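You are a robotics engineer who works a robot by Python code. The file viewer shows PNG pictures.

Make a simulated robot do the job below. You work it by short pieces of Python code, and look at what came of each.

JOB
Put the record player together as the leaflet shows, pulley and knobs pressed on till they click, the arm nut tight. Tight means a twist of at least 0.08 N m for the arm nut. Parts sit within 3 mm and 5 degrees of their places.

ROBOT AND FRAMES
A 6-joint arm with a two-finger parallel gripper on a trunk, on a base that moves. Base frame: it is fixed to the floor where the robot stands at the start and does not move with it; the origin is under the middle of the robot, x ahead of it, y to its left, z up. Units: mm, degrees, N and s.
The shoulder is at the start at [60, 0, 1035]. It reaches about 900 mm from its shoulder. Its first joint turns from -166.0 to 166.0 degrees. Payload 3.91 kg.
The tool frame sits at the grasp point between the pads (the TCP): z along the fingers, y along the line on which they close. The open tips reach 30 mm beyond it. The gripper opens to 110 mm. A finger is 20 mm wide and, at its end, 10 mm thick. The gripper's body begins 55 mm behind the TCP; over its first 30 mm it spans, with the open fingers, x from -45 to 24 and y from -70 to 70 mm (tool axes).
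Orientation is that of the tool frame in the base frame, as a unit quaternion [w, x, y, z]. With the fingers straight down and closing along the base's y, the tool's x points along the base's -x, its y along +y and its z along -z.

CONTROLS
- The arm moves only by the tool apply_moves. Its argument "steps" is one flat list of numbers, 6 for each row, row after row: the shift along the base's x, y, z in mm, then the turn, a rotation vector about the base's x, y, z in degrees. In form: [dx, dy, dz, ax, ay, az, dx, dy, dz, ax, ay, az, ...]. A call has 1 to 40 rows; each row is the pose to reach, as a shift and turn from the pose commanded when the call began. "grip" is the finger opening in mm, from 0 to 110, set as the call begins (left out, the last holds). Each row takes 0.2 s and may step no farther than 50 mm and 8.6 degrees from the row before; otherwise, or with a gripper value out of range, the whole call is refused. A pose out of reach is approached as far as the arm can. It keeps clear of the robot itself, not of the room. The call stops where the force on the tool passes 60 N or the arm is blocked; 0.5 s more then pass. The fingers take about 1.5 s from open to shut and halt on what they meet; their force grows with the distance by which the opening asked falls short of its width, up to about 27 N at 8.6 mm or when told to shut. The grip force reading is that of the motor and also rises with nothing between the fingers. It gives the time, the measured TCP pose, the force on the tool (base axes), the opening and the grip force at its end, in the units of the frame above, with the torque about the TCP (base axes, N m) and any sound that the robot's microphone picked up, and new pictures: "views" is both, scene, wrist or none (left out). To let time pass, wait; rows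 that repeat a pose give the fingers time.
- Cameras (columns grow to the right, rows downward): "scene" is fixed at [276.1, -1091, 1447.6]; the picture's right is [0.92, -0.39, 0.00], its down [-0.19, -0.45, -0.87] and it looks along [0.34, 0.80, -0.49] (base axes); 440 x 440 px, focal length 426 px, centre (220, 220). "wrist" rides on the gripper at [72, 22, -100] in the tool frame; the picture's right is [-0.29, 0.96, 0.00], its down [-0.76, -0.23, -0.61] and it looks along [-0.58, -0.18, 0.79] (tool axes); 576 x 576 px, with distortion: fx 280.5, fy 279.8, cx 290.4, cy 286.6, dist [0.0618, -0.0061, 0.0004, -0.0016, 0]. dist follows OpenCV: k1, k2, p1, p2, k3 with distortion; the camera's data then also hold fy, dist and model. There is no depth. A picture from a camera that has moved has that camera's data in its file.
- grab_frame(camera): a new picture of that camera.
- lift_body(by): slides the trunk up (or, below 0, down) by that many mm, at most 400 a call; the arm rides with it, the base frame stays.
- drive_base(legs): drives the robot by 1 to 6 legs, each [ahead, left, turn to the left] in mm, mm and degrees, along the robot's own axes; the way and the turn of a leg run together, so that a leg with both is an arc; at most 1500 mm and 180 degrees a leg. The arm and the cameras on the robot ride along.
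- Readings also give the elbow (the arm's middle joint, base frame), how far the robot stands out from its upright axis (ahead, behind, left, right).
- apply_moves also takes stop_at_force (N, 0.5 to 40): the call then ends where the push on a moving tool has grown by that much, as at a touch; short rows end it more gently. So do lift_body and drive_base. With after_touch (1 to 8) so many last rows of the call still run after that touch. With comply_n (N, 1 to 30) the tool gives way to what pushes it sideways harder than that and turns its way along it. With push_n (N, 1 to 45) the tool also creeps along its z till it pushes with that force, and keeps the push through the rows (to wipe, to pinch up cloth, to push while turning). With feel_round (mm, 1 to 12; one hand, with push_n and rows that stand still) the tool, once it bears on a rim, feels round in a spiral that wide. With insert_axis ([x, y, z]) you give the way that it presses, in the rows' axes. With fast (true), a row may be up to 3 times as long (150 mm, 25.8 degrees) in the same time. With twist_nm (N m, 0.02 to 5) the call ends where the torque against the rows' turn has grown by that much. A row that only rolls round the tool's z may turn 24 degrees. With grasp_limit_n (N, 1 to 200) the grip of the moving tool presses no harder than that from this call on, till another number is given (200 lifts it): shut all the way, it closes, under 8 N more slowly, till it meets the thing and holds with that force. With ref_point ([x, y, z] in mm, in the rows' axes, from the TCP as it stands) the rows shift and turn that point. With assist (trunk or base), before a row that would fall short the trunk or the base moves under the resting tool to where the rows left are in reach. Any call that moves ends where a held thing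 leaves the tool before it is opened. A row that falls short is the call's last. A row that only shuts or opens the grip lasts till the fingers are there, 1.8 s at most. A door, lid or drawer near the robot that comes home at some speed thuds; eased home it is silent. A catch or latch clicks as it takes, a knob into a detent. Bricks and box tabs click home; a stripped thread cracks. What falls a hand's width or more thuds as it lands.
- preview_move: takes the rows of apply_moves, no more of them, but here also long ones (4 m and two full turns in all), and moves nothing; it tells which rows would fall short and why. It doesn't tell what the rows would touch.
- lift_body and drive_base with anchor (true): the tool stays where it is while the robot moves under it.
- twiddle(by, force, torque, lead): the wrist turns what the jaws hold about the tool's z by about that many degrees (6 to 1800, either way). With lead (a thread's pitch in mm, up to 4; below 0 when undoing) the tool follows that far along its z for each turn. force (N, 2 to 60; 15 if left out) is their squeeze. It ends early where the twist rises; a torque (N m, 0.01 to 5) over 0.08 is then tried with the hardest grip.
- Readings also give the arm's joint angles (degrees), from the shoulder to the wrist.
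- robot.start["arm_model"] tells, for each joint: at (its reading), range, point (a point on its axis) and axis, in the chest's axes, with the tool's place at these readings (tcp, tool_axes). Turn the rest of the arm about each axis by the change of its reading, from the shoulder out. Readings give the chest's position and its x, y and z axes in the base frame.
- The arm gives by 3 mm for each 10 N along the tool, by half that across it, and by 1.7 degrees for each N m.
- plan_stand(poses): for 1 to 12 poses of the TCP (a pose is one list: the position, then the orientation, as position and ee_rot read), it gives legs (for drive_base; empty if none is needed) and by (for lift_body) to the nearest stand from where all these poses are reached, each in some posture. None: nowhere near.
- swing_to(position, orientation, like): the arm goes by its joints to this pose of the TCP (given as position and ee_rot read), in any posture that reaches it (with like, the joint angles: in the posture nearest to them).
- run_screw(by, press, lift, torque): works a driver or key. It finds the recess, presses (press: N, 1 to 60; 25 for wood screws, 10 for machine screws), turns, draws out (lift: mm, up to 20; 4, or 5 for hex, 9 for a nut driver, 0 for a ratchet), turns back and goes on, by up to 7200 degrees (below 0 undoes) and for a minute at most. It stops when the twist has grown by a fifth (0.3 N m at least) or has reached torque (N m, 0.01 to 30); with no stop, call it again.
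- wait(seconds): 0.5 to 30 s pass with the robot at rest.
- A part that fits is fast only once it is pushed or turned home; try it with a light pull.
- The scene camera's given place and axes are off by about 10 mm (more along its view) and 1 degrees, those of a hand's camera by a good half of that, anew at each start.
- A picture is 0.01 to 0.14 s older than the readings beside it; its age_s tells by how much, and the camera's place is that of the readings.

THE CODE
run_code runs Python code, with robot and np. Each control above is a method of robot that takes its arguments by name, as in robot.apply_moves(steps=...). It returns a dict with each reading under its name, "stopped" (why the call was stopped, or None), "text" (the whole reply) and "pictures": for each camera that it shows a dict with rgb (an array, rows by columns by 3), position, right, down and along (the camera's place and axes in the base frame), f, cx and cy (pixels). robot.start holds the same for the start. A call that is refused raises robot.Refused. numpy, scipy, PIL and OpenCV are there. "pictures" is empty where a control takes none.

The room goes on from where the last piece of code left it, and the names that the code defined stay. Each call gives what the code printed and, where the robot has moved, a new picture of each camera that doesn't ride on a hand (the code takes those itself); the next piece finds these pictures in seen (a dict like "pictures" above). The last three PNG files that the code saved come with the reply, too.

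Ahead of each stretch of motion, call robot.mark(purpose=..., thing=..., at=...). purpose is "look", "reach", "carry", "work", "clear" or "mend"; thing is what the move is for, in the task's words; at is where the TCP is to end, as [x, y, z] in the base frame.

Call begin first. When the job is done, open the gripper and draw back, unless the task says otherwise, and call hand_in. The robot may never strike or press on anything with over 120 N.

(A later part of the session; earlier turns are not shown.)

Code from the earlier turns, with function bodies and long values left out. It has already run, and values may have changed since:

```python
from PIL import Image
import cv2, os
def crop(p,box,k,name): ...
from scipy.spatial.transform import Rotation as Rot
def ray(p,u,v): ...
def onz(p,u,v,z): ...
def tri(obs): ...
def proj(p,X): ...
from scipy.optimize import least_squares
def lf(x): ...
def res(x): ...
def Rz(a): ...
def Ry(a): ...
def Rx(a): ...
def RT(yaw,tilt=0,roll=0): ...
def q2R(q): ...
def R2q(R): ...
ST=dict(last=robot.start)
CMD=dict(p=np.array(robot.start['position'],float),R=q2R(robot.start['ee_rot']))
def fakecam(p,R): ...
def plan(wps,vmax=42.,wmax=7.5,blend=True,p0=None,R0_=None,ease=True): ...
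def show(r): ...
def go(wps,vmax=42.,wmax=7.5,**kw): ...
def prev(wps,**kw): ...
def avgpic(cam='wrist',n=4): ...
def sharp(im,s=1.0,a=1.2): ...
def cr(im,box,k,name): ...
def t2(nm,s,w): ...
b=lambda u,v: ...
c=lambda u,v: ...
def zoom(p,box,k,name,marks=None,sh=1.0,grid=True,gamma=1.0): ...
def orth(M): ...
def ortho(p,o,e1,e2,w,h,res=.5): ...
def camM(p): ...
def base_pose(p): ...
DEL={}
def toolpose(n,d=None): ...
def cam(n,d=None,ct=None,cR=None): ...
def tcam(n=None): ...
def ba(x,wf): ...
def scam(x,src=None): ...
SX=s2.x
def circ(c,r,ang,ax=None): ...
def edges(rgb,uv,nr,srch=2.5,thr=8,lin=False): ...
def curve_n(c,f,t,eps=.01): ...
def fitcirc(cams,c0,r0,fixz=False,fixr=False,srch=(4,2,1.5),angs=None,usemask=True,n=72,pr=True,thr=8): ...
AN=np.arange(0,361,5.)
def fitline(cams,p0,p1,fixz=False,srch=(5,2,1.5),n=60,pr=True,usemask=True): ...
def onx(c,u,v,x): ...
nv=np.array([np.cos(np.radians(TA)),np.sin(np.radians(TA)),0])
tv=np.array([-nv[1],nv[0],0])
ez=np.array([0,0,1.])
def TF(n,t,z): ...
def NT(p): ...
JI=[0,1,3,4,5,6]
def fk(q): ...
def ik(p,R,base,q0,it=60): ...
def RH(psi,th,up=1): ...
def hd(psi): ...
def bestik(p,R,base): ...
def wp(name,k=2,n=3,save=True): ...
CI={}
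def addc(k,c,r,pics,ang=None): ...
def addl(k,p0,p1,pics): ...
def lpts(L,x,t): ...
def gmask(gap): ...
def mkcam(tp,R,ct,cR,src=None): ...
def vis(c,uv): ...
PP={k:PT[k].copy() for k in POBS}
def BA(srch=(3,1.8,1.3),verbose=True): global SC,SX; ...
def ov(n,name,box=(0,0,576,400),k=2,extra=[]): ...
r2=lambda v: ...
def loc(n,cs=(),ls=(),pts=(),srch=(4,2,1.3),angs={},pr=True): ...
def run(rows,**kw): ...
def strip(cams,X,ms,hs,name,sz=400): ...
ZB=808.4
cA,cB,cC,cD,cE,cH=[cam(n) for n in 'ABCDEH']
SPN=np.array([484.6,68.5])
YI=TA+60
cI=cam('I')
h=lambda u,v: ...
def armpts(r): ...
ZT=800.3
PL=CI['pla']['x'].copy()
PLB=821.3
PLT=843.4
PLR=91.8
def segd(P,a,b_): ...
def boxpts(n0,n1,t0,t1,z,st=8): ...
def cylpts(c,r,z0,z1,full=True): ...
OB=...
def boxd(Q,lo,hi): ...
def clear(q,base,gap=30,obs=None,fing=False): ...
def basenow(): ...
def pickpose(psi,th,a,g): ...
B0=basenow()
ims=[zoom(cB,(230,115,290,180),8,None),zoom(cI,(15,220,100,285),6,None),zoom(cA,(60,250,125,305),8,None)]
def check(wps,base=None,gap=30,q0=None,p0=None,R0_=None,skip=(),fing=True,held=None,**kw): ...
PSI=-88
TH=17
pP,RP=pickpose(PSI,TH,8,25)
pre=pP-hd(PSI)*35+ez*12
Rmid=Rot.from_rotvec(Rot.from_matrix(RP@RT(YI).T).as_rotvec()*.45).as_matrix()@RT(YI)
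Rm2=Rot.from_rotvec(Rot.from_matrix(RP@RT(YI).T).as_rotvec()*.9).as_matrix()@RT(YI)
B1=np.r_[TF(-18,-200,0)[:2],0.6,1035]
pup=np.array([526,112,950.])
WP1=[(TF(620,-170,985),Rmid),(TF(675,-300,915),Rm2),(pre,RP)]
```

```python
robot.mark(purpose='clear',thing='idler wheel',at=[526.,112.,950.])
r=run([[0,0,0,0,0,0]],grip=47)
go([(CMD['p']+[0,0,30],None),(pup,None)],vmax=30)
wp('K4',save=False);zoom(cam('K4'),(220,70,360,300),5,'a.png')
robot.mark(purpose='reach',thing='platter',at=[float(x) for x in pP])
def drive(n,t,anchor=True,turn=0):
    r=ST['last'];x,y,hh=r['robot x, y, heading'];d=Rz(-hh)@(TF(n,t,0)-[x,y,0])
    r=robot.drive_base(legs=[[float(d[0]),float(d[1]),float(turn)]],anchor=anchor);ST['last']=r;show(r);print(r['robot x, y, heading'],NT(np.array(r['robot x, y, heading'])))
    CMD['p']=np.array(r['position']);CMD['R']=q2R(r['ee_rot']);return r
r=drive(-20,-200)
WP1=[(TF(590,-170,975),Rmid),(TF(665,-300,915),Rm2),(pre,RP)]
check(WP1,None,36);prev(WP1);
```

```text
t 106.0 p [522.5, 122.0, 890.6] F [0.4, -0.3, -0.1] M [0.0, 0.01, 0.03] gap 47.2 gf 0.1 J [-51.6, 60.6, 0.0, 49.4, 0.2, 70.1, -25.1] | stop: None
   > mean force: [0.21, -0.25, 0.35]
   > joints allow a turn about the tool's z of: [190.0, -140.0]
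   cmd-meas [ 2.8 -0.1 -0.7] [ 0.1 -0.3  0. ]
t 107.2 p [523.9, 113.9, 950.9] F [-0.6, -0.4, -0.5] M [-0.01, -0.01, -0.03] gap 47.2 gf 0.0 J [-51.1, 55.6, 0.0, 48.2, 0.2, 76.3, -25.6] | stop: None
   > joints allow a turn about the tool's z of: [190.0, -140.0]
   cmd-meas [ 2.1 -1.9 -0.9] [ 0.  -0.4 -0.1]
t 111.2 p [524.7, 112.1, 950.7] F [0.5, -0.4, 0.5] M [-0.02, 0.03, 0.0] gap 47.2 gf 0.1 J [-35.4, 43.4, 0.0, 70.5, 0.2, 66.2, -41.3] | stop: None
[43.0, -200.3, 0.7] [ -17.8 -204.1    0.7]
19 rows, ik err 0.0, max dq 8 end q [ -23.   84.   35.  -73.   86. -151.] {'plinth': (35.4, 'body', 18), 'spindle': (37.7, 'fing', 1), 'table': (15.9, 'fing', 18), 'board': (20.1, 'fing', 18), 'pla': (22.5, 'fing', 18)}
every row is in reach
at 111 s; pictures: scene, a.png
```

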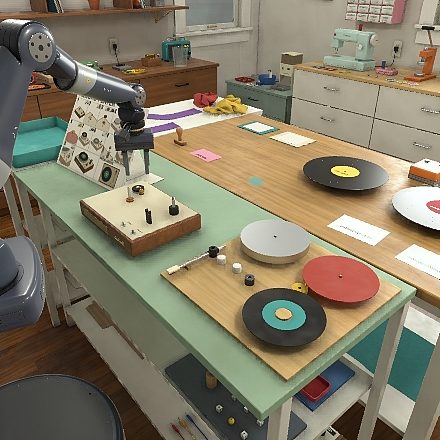

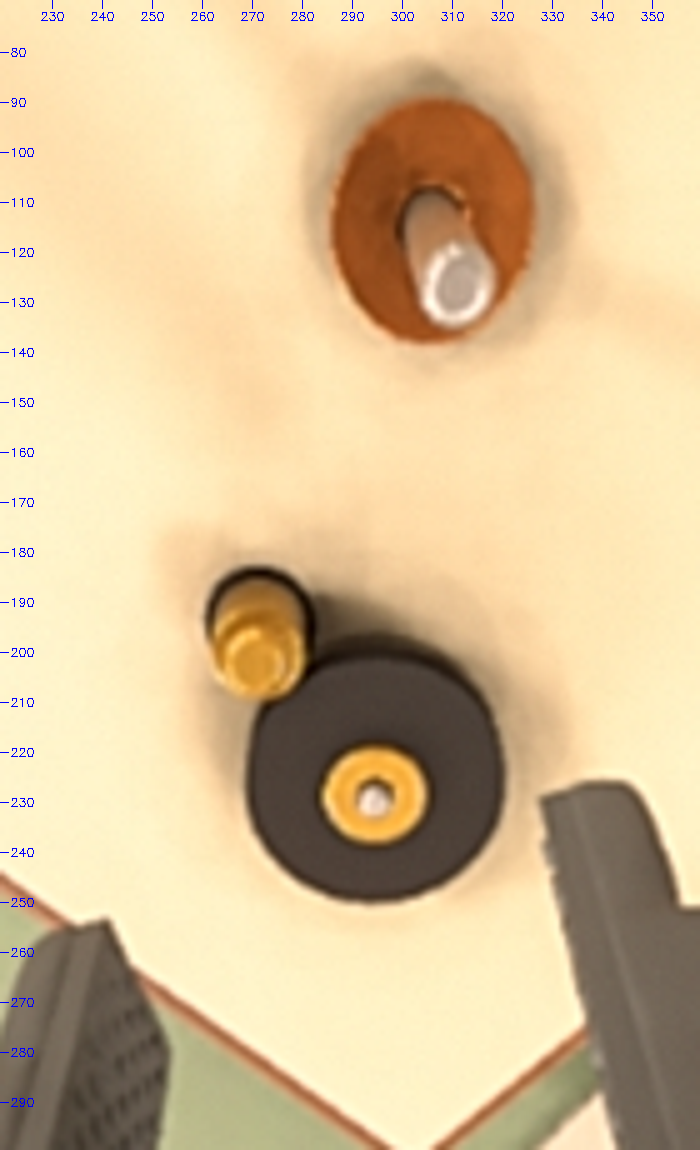

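```python
pP,RP=pickpose(PSI,TH,8,32)
pre=pP-hd(PSI)*32+ez*12
WP1=[(TF(590,-170,975),Rmid),(TF(665,-300,915),Rm2),(pre+ez*18-hd(PSI)*6,RP),(pre,RP)]
go(WP1,grip=32)
cL=wp('L',save=False)
zoom(cL,(0,0,576,420),2,'a.png',[proj(cL,circ([*PL[:2],z],PLR,AN)) for z in(PLB,PLT)]+[proj(cL,np.linspace(TF(600,-380,ZB),TF(790,-379,ZB),30))])
crop(avgpic('scene'),(170,130,340,290),7,'b.png')
```

```text
t 115.6 p [750.9, -126.1, 854.7] F [-0.2, 0.4, 0.4] M [-0.03, -0.01, -0.02] gap 32.3 gf 0.0 J [-22.8, 83.7, 0.0, 35.3, -72.8, 85.6, -150.9] | stop: None
   > joints allow a turn about the tool's z of: [320.0, -20.0]
   cmd-meas [ 1.8 -2.9  0.3] [-0.1 -0.1  0.4]
at 116 s; pictures: scene, a.png, b.png
```

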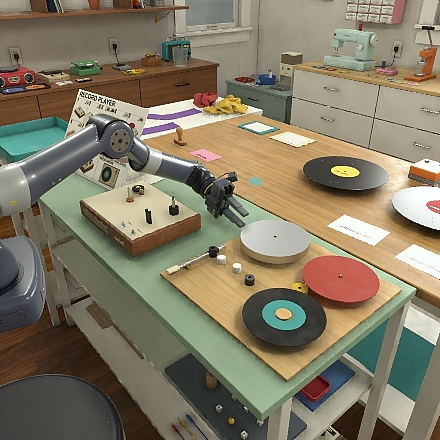

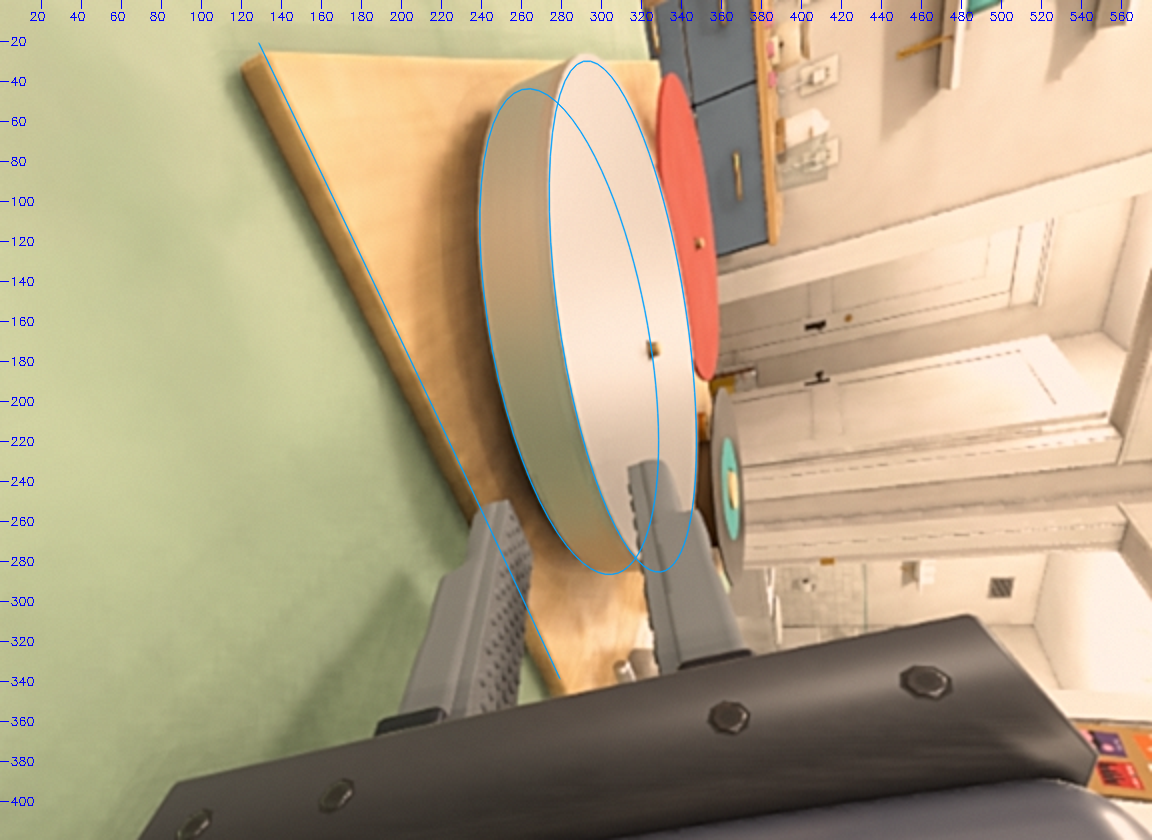

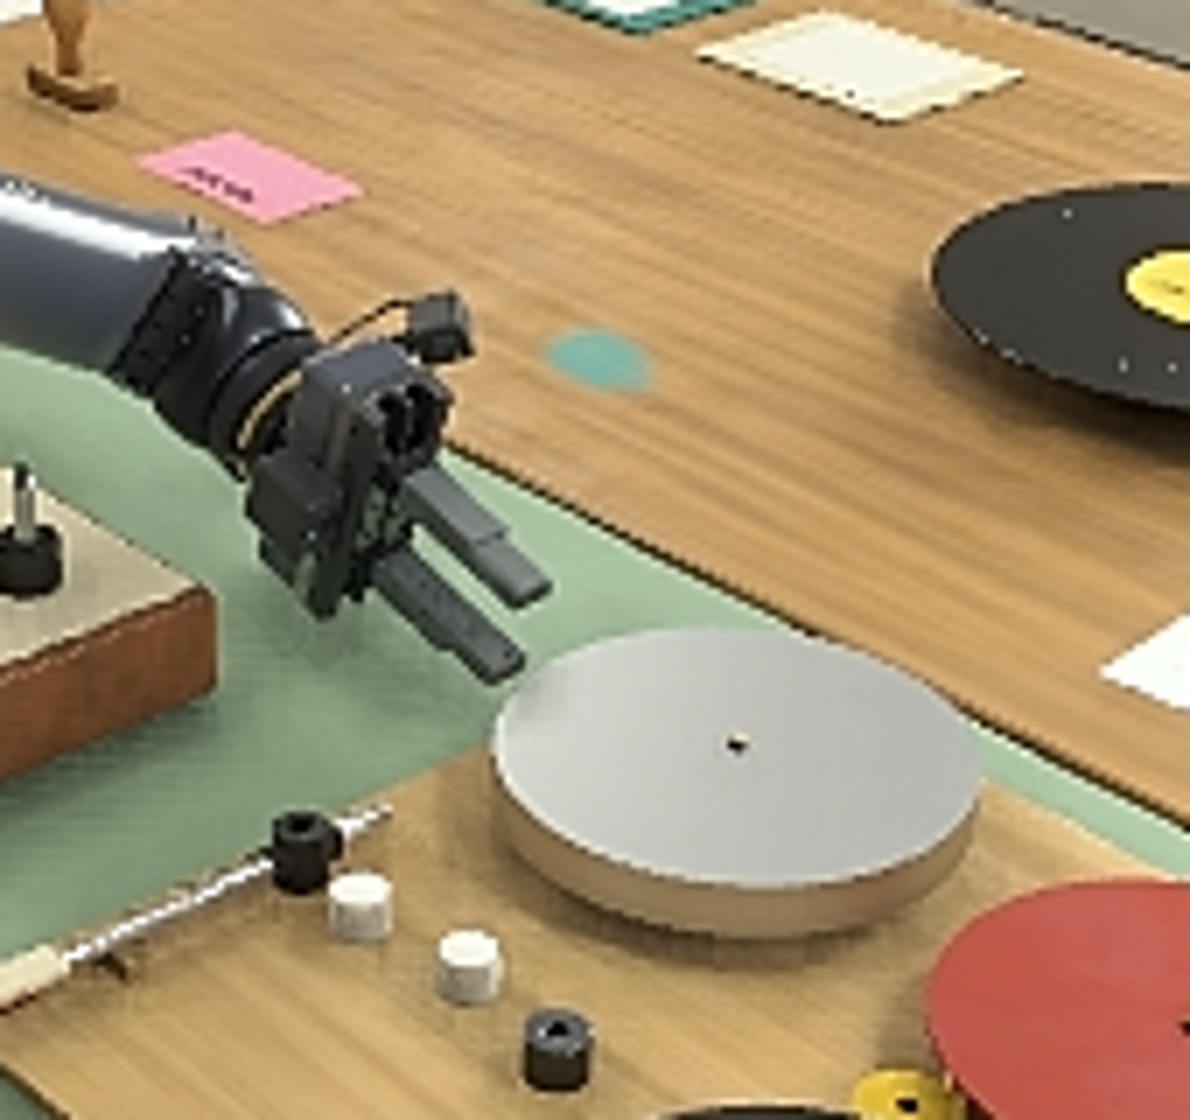

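```python
addc('plb',[*PL[:2],PLB],PL[3],[]);addl('bl2',TF(600,-380,ZB-.4),TF(780,-379.1,ZB-.4),[])
tp,R=loc('L',['pla','plb','mat','lab'],[],angs={'plb':(40,170),'mat':(-180,0)},srch=(3,2,1.3));cL=cam('L')
print('lower tip inner',NT(tp+R@[0,-16,30]),'rim t',NT(PL)[1]+PLR)
zoom(cL,(320,150,400,270),9,'a.png',gamma=.7)
zoom(cL,(100,0,380,360),3,'b.png',[proj(cL,circ([*PL[:2],z],PL[3],AN)) for z in(PLB,PLT)]+[proj(cL,np.linspace(TF(600,-380,z),TF(790,-379,z),30)) for z in(ZB,ZT)]+[proj(cL,circ(CI['mat']['x'][:3],CI['mat']['x'][3],AN))])
o,d=ray(cL,351,212);print([NT(o+d*s) for s in(300,350,400,450)])
```

```text
loc L [-1.22, -0.75, -0.3, 0.06, 0.06, -0.01] tcp [749.94, -127.5, 853.44] n [54, 64, 70, 70] med 0.16 true-cmd [-2.72, 1.51, -1.59]
lower tip inner [ 679.9 -366.3  829.3] rim t -392.8961540300221
[array([ 636.2, -516.7,  853.6]), array([ 616.4, -561.7,  844.6]), array([ 596.6, -606.7,  835.5]), array([ 576.8, -651.7,  826.4])]
at 116 s; pictures: a.png, b.png
```

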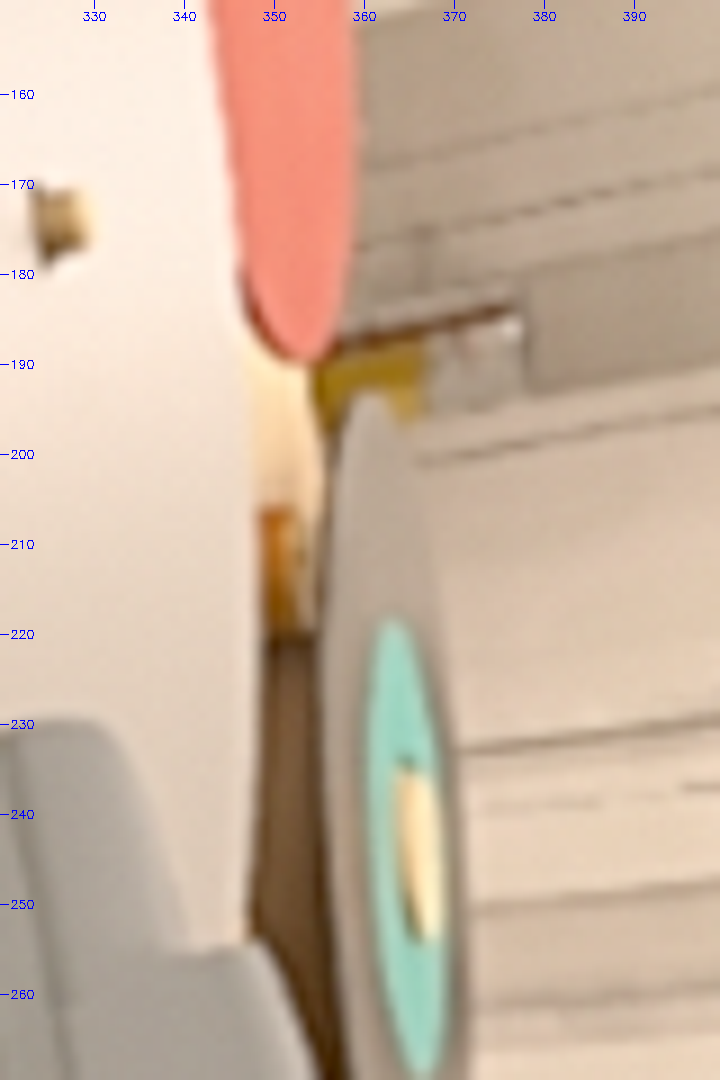

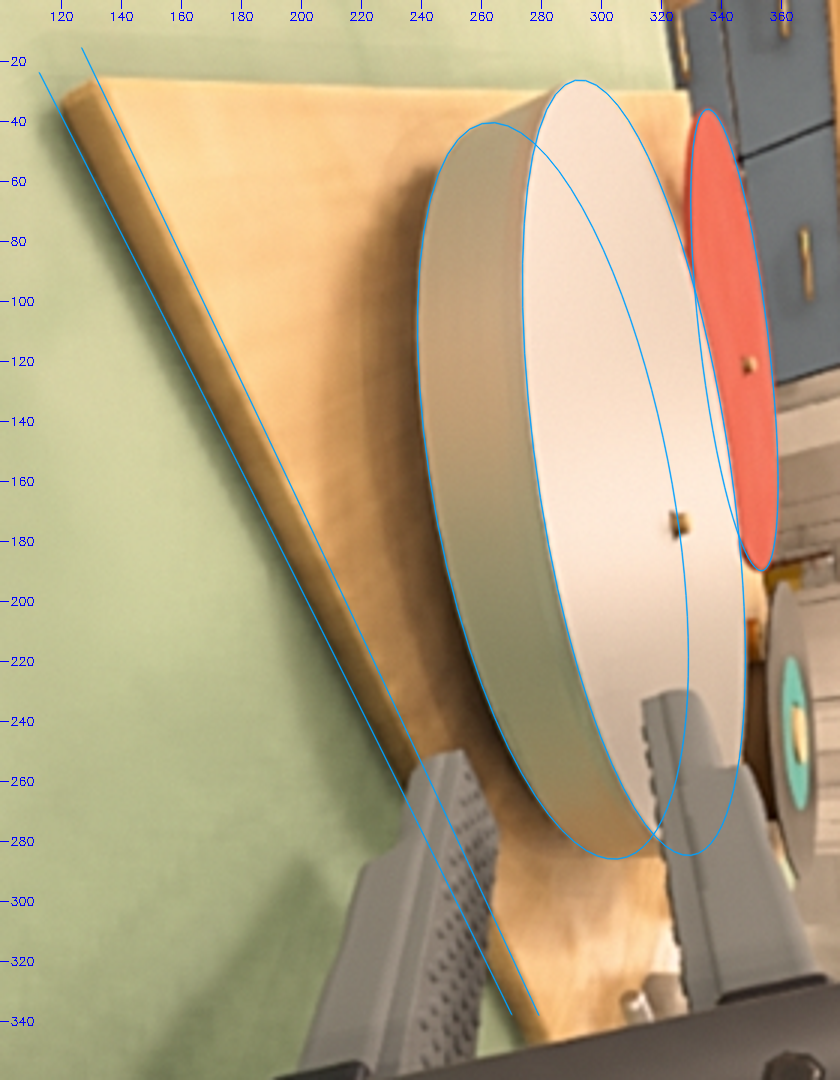

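```python
TH=15;RP=RH(PSI,TH)
def tip2tcp(tip,R,g): return tip-R@[0,-g/2,30]
tipT=np.r_[PL[:2],819.8]-hd(PSI)*(PLR+5)
tg=tip2tcp(tipT,RP,32);off=CMD['p']-tp;print(r2(tg),r2(off))
dR=RP@R.T
check([(tg,RP)],None,32)
rows=plan([(tg+off*[.6,.6,.6],RP)],vmax=8,wmax=2)
r=run(rows,stop_at_force=4)
wp('L2',save=False);LK=dict(cs=['pla','plb','mat','lab'],angs={'plb':(40,170),'mat':(-180,0)},srch=(3,2,1.3));tp,R=loc('L2',**LK);cL=cam('L2')
print('lower tip inner',NT(tp+R@[0,-16,30]),'target',NT(tipT),'tilt',np.degrees(np.arcsin(-R[2,2])),'roll',np.degrees(R[2,0]))
zoom(cL,(180,160,380,360),5,'b.png',[proj(cL,circ([*PL[:2],z],PL[3],AN)) for z in(PLB,PLT)])
```

```text
[758.72, -146.52, 843.02] [2.72, -1.51, 1.59]
1 rows, ik err 0.0, max dq 3 end q [ -21.   86.   34.  -76.   85. -150.] {'plinth': (29.7, 'fore', 0), 'pivot': (33.5, 'fore', 0), 'table': (5.5, 'body', 0), 'board': (2.8, 'fing', 0), 'pla': (-1.3, 'fing', 0)}
t 117.1 p [760.6, -146.1, 843.2] F [0.0, 0.1, -0.5] M [0.0, 0.01, -0.02] gap 32.3 gf 0.2 J [-21.2, 86.2, 0.0, 33.2, -75.4, 84.9, -151.0] | stop: None
   > joints allow a turn about the tool's z of: [320.0, -20.0]
   cmd-meas [-0.2 -1.3  0.8] [-0.1 -0.3  0. ]
loc L2 [-1.26, 0.86, -0.04, 0.07, -0.0, -0.0] tcp [759.33, -145.57, 843.0] n [48, 64, 70, 70] med 0.16 true-cmd [-1.03, 1.85, -0.98]
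lower tip inner [ 683.7 -387.2  819.7] target [ 683.  -388.   819.8] tilt 15.205169213229414 roll -0.19877448511520146
at 117 s; pictures: scene, b.png
```

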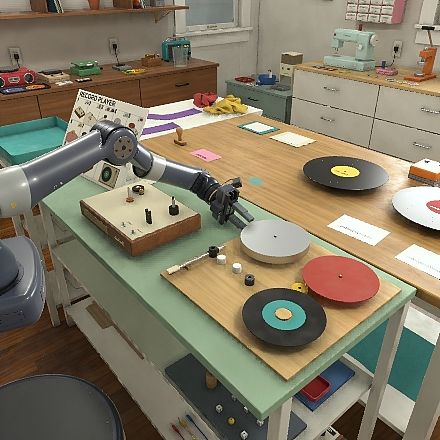

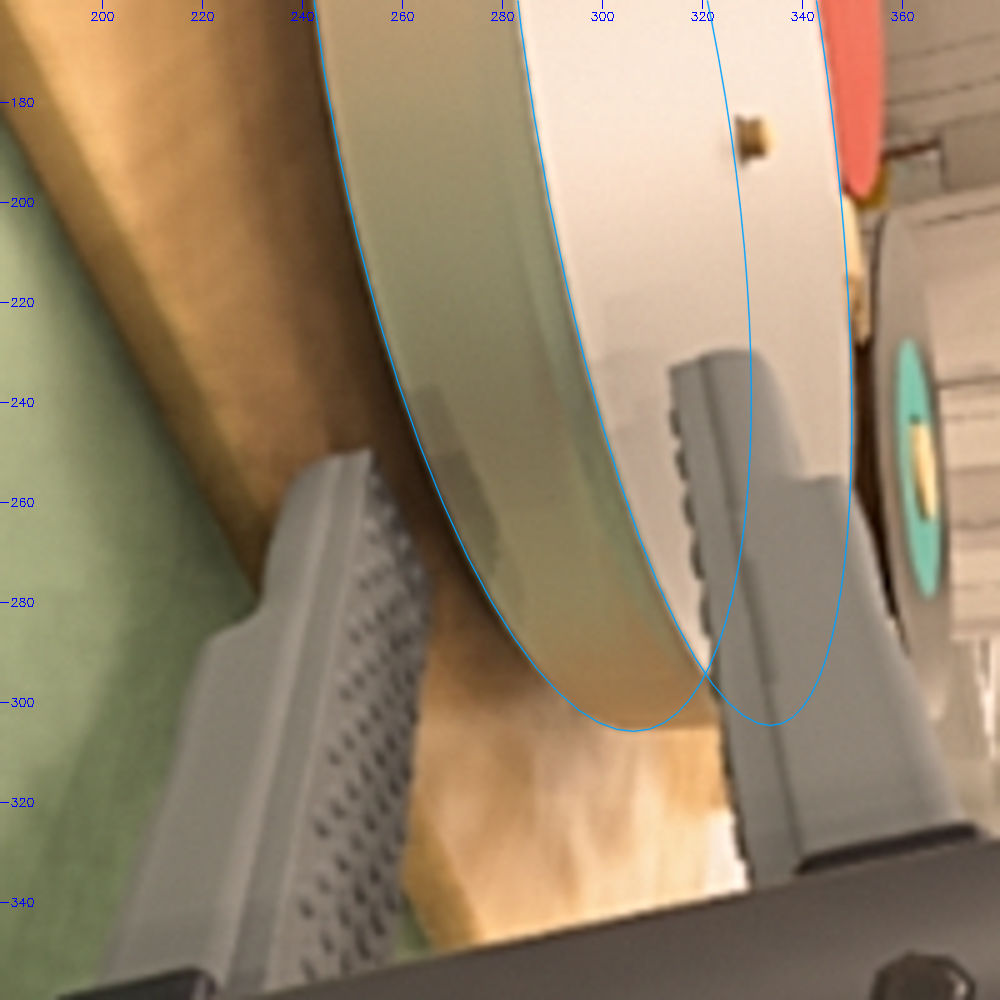

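```python
d=hd(PSI)*13.3-ez*.5
r=run([np.r_[d*f,0,0,0] for f in(.3,.6,.85,1,1)],stop_at_force=4)
wp('L3',save=False);tp,R=loc('L3',**LK);cL=cam('L3')
tip=tp+R@[0,-16,30];print('lower tip inner',NT(tip),'a',PLR-np.linalg.norm((tip-PL[:3])[:2]))
zoom(cL,(180,160,380,360),5,'a.png',[proj(cL,circ([*PL[:2],z],PL[3],AN)) for z in(PLB,PLT)])
```

```text
t 118.6 p [765.5, -158.3, 842.0] F [0.2, -0.2, -0.5] M [0.01, -0.01, 0.0] gap 32.3 gf 0.5 J [-19.9, 86.2, 0.0, 33.2, -76.0, 83.8, -151.2] | stop: None
   > joints allow a turn about the tool's z of: [320.0, -20.0]
   cmd-meas [-0.8 -1.7  1.5] [-0.1 -0.3  0. ]
loc L3 [-1.72, -0.05, -0.14, 0.09, 0.04, -0.03] tcp [764.28, -159.13, 842.31] n [51, 53, 70, 70] med 0.16 true-cmd [-0.43, 0.86, -1.16]
lower tip inner [ 684.4 -401.6  819. ] a 8.63596718251398
at 119 s; pictures: scene, a.png
```

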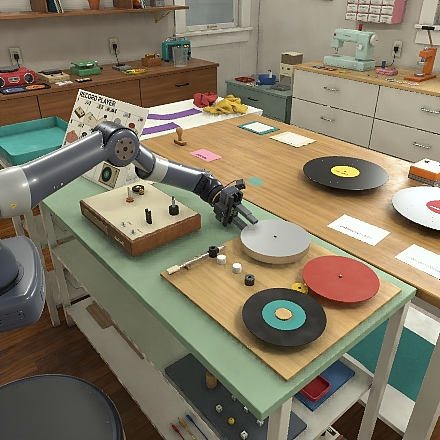

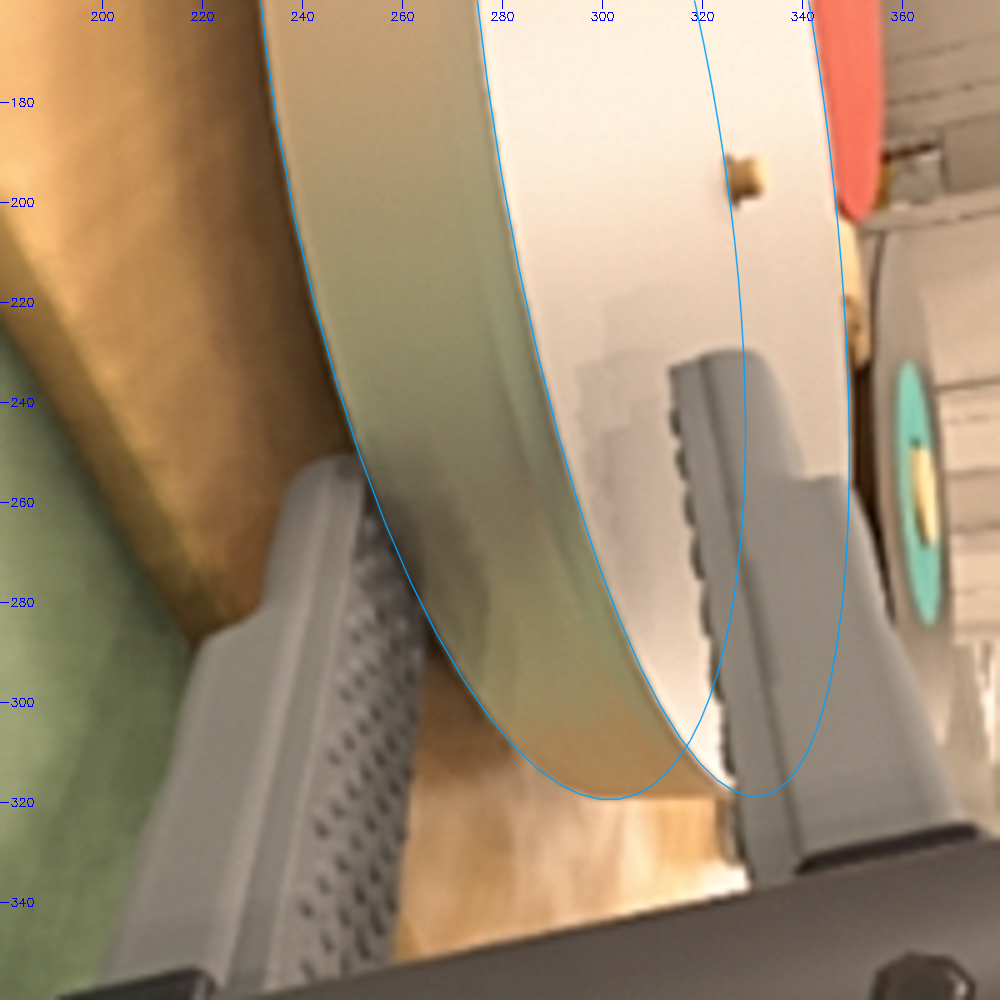

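```python
def discpts(x,r,dz,t):
    """x=[cx,cy,cz,rx,ry]: centre of top face, tilt (deg) about base x,y"""
    Rm=Rot.from_rotvec(np.radians([x[3],x[4],0])).as_matrix();return x[:3]+circ([0,0,dz],r,t)@Rm.T
def fitdisc(items,x0,srch=(5,2.5,1.4),pr=True,prior=None):
    """items: (cam,r,dz,(a0,a1) or None)"""
    x=np.array(x0,float)
    for sr in srch:
        E=[]
        for c,r,dz,an in items:
            t=np.arange(0,360,4.) if an is None else np.linspace(*an,60)
            uv,nr=curve_n(c,lambda t:discpts(x,r,dz,t),t);e,ok=edges(c['rgb'],uv,nr,sr);ok&=vis(c,uv);E.append((c,r,dz,t[ok],e[ok],nr[ok]))
        s=least_squares(lambda y:np.concatenate([((proj(c,discpts(y,r,dz,t))-e)*nr).sum(1) for c,r,dz,t,e,nr in E if len(t)]+[(y-x0)*1e-3]),x,loss='cauchy',f_scale=.35);x=s.x
    if pr: print('disc',r2(x),'nt',NT(x),'med %.2f'%np.median(abs(s.fun)),[len(e[3]) for e in E])
    return x
r=run([[0,0,0,0,0,0]],grip=0)
wp('L4',save=False);tp,R=loc('L4',['mat','lab'],['bl2'],angs={'mat':(-180,0)});cL=cam('L4');sc=scam(SX,avgpic('scene'))
x=fitdisc([(cL,PL[3],0,None),(cL,PL[3],-22.1,(40,170))],np.r_[PL[:3],0,0],srch=(7,3,1.5))
x2=fitdisc([(sc,PL[3],0,None),(sc,PL[3],-22.1,(200,280))],x)
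zoom(cL,(180,0,380,360),3,'a.png',[proj(cL,discpts(x,PL[3],z,AN)) for z in(0,-22.1)])
zoom(cL,(220,200,350,330),8,'b.png')
```

```text
t 119.2 p [764.9, -158.2, 842.5] F [-0.4, -0.2, 1.4] M [-0.21, -0.08, -0.01] gap 24.7 gf 27.1 J [-19.9, 86.3, 0.0, 33.2, -76.3, 84.0, -151.2] | stop: None
   > mean force: [-0.11, 0.14, 0.85]
   > joints allow a turn about the tool's z of: [320.0, -20.0]
   cmd-meas [-0.2 -1.8  1. ] [ 0.1 -0.3  0. ]
loc L4 [-0.79, -1.81, 0.21, 0.16, 0.06, -0.11] tcp [764.76, -159.83, 843.13] n [70, 70, 19] med 0.15 true-cmd [0.05, 0.16, -0.34]
disc [799.69, -263.44, 843.97, 2.23, 1.1] nt [ 686.9 -486.9  844. ] med 0.10 [63, 43]
disc [798.81, -262.44, 844.13, 2.14, 1.11] nt [ 686.3 -485.7  844.1] med 0.11 [85, 56]
at 119 s; pictures: scene, a.png, b.png
```

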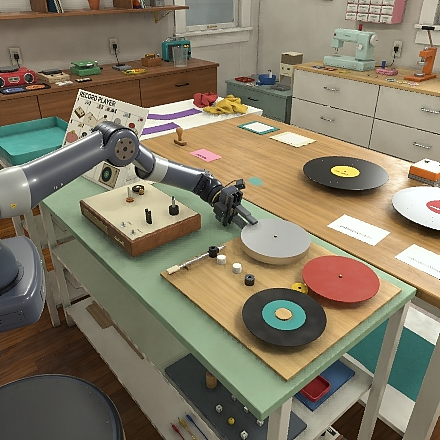

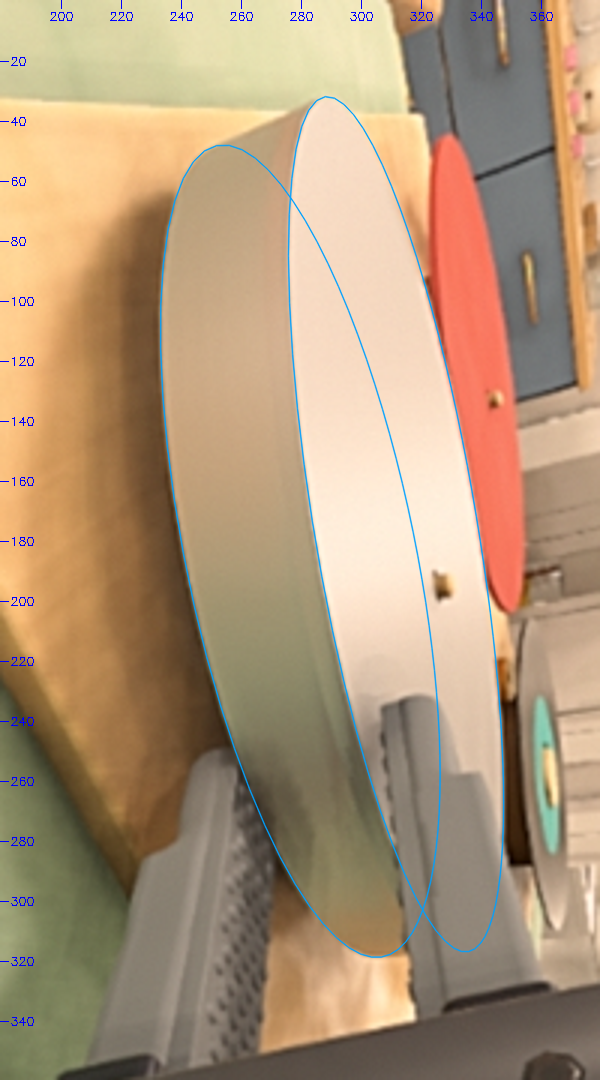

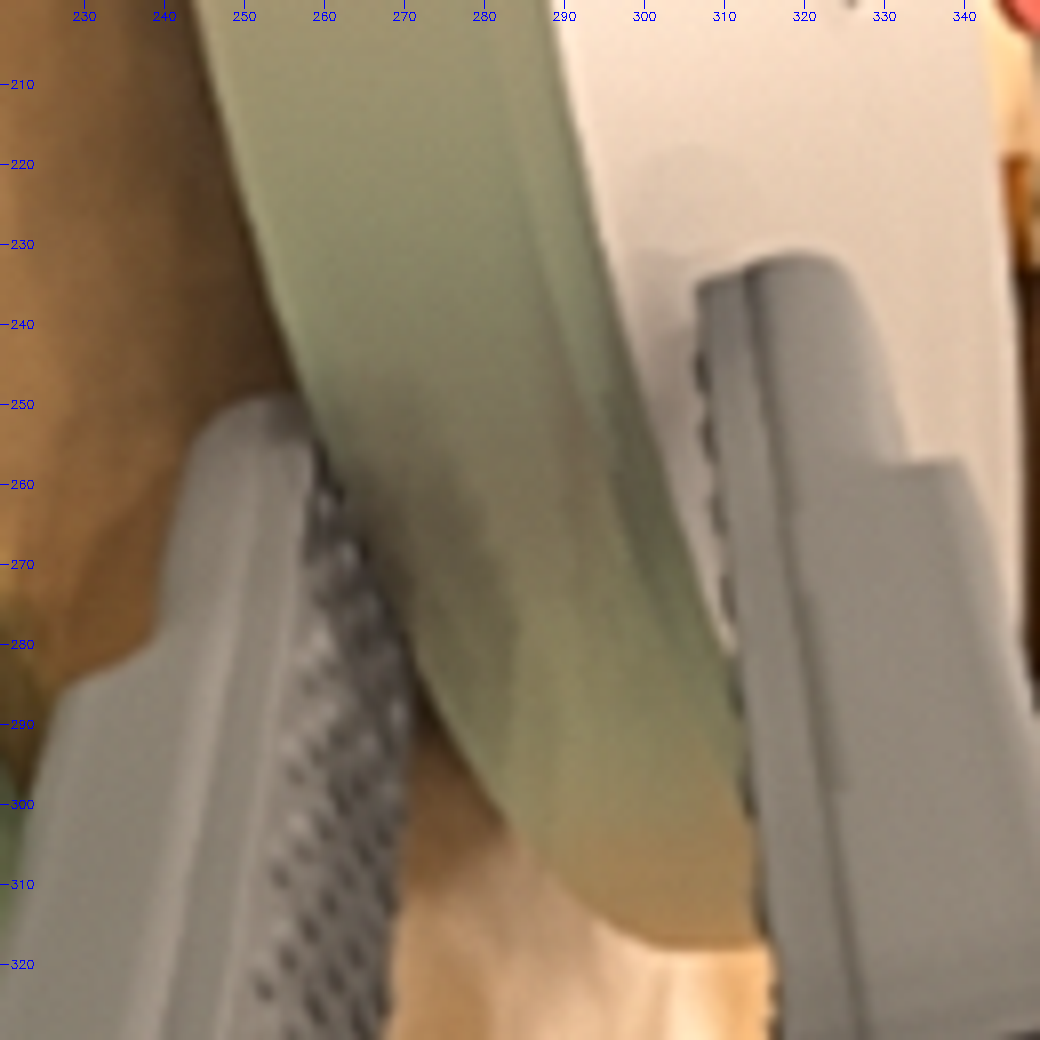

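```python
robot.mark(purpose='carry',thing='platter',at=[float(x) for x in np.r_[SPN,880]-hd(10)*113])
def pitchrow(dth,shift=(0,0,0),ref=(0,0,21)):
    """pitch the fingers up by dth about a tool point"""
    R=CMD['R'];ax=np.cross(R[:,2],ez);ax/=np.linalg.norm(ax);dR=Rot.from_rotvec(ax*np.radians(dth)).as_matrix();v=R@np.array(ref,float)
    return np.r_[v-dR@v+shift,ax*dth]
DX=x.copy()
def st(name):
    global DX,tp,R
    r=ST['last'];wp(name,save=False);tp,R=loc(name,['mat','lab'],['bl2'],angs={'mat':(-180,0)},pr=False);cL=cam(name)
    DX=fitdisc([(cL,PL[3],0,None),(cL,PL[3],-22.1,(40,170))],DX,srch=(6,3,1.5))
    print('  hand tilt %.1f z %.1f'%(np.degrees(np.arcsin(-R[2,2])),tp[2]),'Mn %.2f'%np.dot(r['moment'],nv),'disc tilt n %.2f'%np.dot(np.r_[DX[3:],0],nv),'bodyclr %.1f'%((tp+R@[0,-53.5,-55])[2]-ZT))
r=run([pitchrow(1.2,(0,0,.3)),pitchrow(2.4,(0,0,.6)),pitchrow(2.4,(0,0,.6)),pitchrow(2.4,(0,0,.6))],stop_at_force=8);st('L5')
```

```text
t 120.2 p [765.2, -158.4, 841.3] F [-1.1, 2.7, -0.3] M [-0.01, -0.03, 0.05] gap 23.9 gf 27.1 J [-20.1, 87.4, 0.0, 32.2, -78.1, 85.1, -150.6] | stop: None
   > mean force: [-0.68, 3.12, 0.04]
   > joints allow a turn about the tool's z of: [320.0, -20.0]
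   cmd-meas [-0.6 -1.4  1.9] [-0.1 -0.   0.1]
disc [799.87, -263.69, 843.85, 2.28, 0.98] nt [ 687.  -487.2  843.8] med 0.06 [59, 43]
  hand tilt 12.8 z 842.1 Mn -0.02 disc tilt n 2.47 bodyclr 1.7
at 120 s; pictures: scene
```

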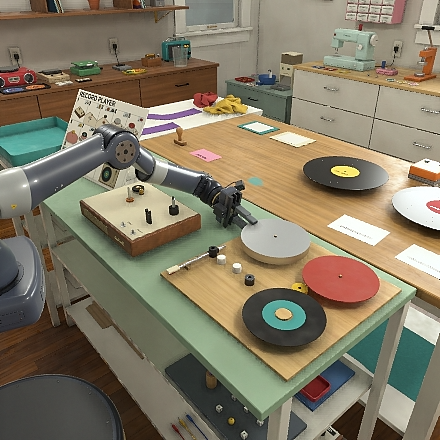

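```python
r=run([pitchrow(1.0,tv*.5+ez*1.7),pitchrow(2.0,tv*.9+ez*3.4),pitchrow(2.0,tv*.9+ez*3.4),pitchrow(2.0,tv*.9+ez*3.4)],stop_at_force=8);st('L6')
```

```text
t 121.2 p [764.1, -157.6, 846.1] F [-1.0, 1.5, 2.0] M [0.09, 0.03, 0.1] gap 23.2 gf 27.1 J [-20.3, 88.0, 0.0, 31.9, -79.7, 86.2, -150.2] | stop: None
   > mean force: [-0.18, 1.58, 0.75]
   > joints allow a turn about the tool's z of: [320.0, -20.0]
   cmd-meas [ 0.2 -1.2 -0.2] [-0.1 -0.1  0.1]
disc [799.83, -263.51, 844.41, 4.06, 1.5] nt [ 687.  -487.   844.4] med 0.06 [51, 42]
  hand tilt 10.9 z 844.6 Mn 0.09 disc tilt n 4.32 bodyclr 2.1
at 121 s; pictures: scene
```

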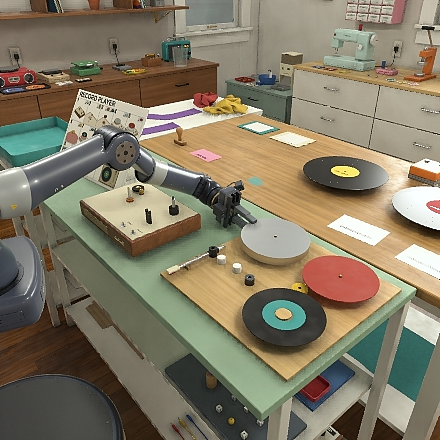

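```python
r=run([pitchrow(1.2,tv*.4+ez*3),pitchrow(2.6,tv*.7+ez*6),pitchrow(2.6,tv*.7+ez*6),pitchrow(2.6,tv*.7+ez*6)],stop_at_force=8);st('L7')
```

```text
t 122.2 p [763.7, -157.0, 849.3] F [1.3, -1.2, -5.2] M [0.1, -0.01, 0.06] gap 22.1 gf 27.4 J [-20.5, 88.5, 0.0, 31.8, -81.9, 87.6, -149.8] | stop: None
   > mean force: [0.71, -0.11, -4.14]
   > joints allow a turn about the tool's z of: [320.0, -20.0]
   cmd-meas [ 0.4 -1.   1.7] [-0.2 -0.2  0.2]
disc [799.91, -263.45, 845.04, 6.97, 2.62] nt [ 687.1 -487.   845. ] med 0.07 [45, 45]
  hand tilt 8.3 z 848.8 Mn 0.09 disc tilt n 7.43 bodyclr 3.5
at 122 s; pictures: scene
```

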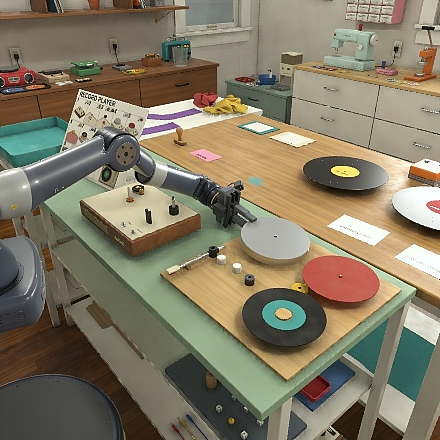

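```python
r=run([pitchrow(1.3,tv*.1+ez*1.5),pitchrow(2.8,tv*.2+ez*3.2),pitchrow(2.8,tv*.2+ez*3.2),pitchrow(2.8,tv*.2+ez*3.2)],stop_at_force=7);st('L8')
zoom(cam('L8'),(180,100,380,360),4,'a.png')
```

```text
t 123.2 p [766.0, -156.8, 850.4] F [1.1, -0.9, -9.1] M [0.48, 0.14, -0.02] gap 22.0 gf 27.2 J [-20.6, 89.3, 0.0, 30.9, -83.5, 88.8, -149.5] | stop: None
   > mean force: [-0.08, -0.77, -9.01]
   > joints allow a turn about the tool's z of: [320.0, -20.0]
   cmd-meas [-2.  -0.9  2.7] [-0.9 -0.2  0.3]
disc [800.1, -262.24, 845.79, 7.26, 2.53] nt [ 687.6 -485.9  845.8] med 0.06 [44, 42]
  hand tilt 6.1 z 849.1 Mn 0.50 disc tilt n 7.68 bodyclr 1.5
at 123 s; pictures: scene, a.png
```

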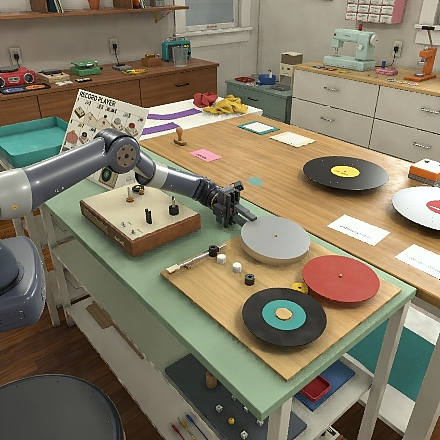

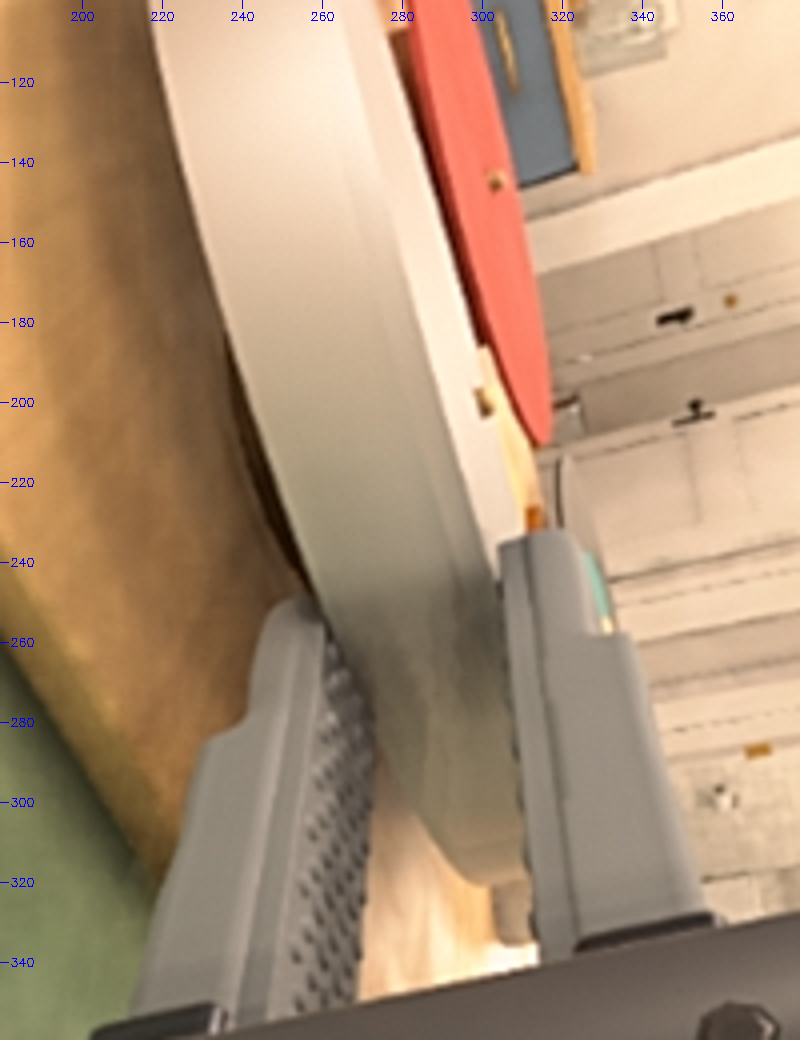

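```python
r=run([pitchrow(0,-ez*1.3),pitchrow(0,-ez*2.5),pitchrow(0,-ez*2.5),pitchrow(0,-ez*2.5),pitchrow(0,-ez*2.5)]);st('L9')
```

```text
t 124.3 p [764.4, -156.8, 849.4] F [3.3, 0.1, -6.6] M [0.41, 0.17, -0.01] gap 22.0 gf 27.1 J [-20.6, 89.4, 0.0, 30.8, -83.6, 88.8, -149.4] | stop: None
   > mean force: [2.34, 0.78, -5.94]
   > joints allow a turn about the tool's z of: [320.0, -20.0]
   cmd-meas [-0.4 -0.9  1.2] [-0.9 -0.1  0.2]
disc [800.39, -262.97, 845.41, 7.3, 2.52] nt [ 687.7 -486.7  845.4] med 0.09 [44, 43]
  hand tilt 6.1 z 848.8 Mn 0.44 disc tilt n 7.71 bodyclr 1.1
at 124 s; pictures: scene
```

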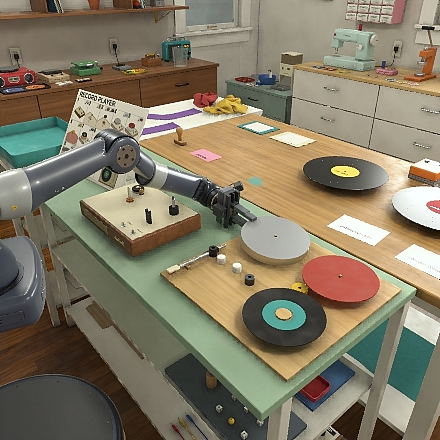

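```python
s_=nv*1.0+tv*.1
r=run([pitchrow(0,s_*.5-ez*1.1),pitchrow(0,s_-ez*2.2),pitchrow(0,s_-ez*2.2),pitchrow(0,s_-ez*2.2),pitchrow(0,s_-ez*2.2)]);st('L10')
sc=scam(SX,avgpic('scene'));zoom(sc,(190,170,320,280),9,'a.png',sh=0)
```

```text
t 125.4 p [764.7, -157.0, 849.0] F [-3.8, -1.2, 4.8] M [0.61, 0.37, 0.06] gap 22.0 gf 26.9 J [-20.6, 89.7, 0.0, 30.3, -83.3, 88.6, -150.0] | stop: None
   > mean force: [-3.3, -0.81, 4.92]
   > joints allow a turn about the tool's z of: [320.0, -20.0]
   cmd-meas [ 0.2 -0.3 -0.6] [-1.2 -0.3  0.2]
disc [799.67, -263.9, 844.98, 7.34, 2.62] nt [ 686.7 -487.4  845. ] med 0.07 [43, 43]
  hand tilt 6.5 z 848.6 Mn 0.69 disc tilt n 7.79 bodyclr 1.3
at 125 s; pictures: scene, a.png
```

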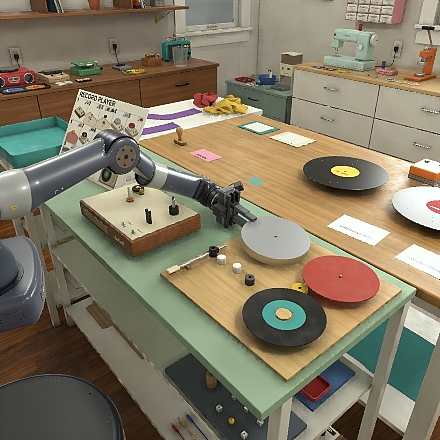

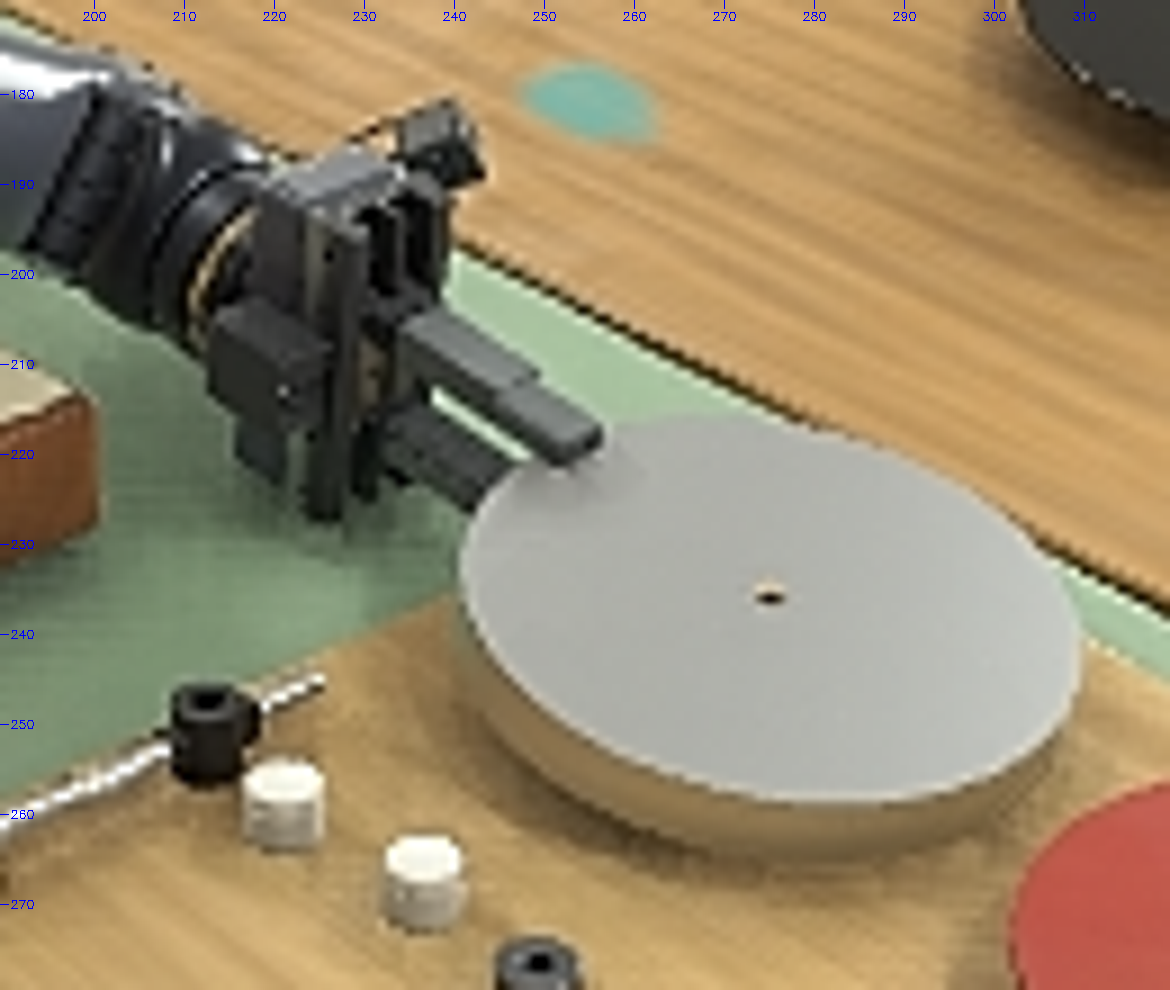

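```python
ims=[]
for n in('L3','L4','L6','L7','L8','L9','L10'):
    c_=cam(n);uv=proj(c_,[*PL[:2],845])[0].round().astype(int)
    ims.append(zoom(c_,(uv[0]-9,uv[1]-12,uv[0]+9,uv[1]+12),13,None,[proj(c_,circ([*PL[:2],z],2.8,AN)) for z in(846.5,)],grid=False,sh=1))
ims2=[]
for n in('L3','L4','L6','L7','L8','L9','L10'):
    c_=cam(n);uv=proj(c_,[*PL[:2],845])[0].round().astype(int)
    ims2.append(zoom(c_,(uv[0]-9,uv[1]-12,uv[0]+9,uv[1]+12),13,None,None,grid=False,sh=1))
Image.fromarray(np.vstack([np.hstack(ims),np.hstack(ims2)])).save('a.png')
zoom(cam('L10'),(200,130,330,340),5,'b.png',gamma=.6)
for n in('L7','L8','L9','L10'): print(n,r2(DEL[n]))
```

```text
L7 [-0.06, -1.1, -0.22, 0.11, 0.07, -0.02]
L8 [-0.51, 0.87, -1.49, -0.01, 0.04, 0.0]
L9 [-0.03, -0.11, -0.65, 0.03, 0.06, 0.02]
L10 [-0.29, -0.48, -0.04, 0.03, 0.08, -0.01]
at 125 s; pictures: a.png, b.png
```

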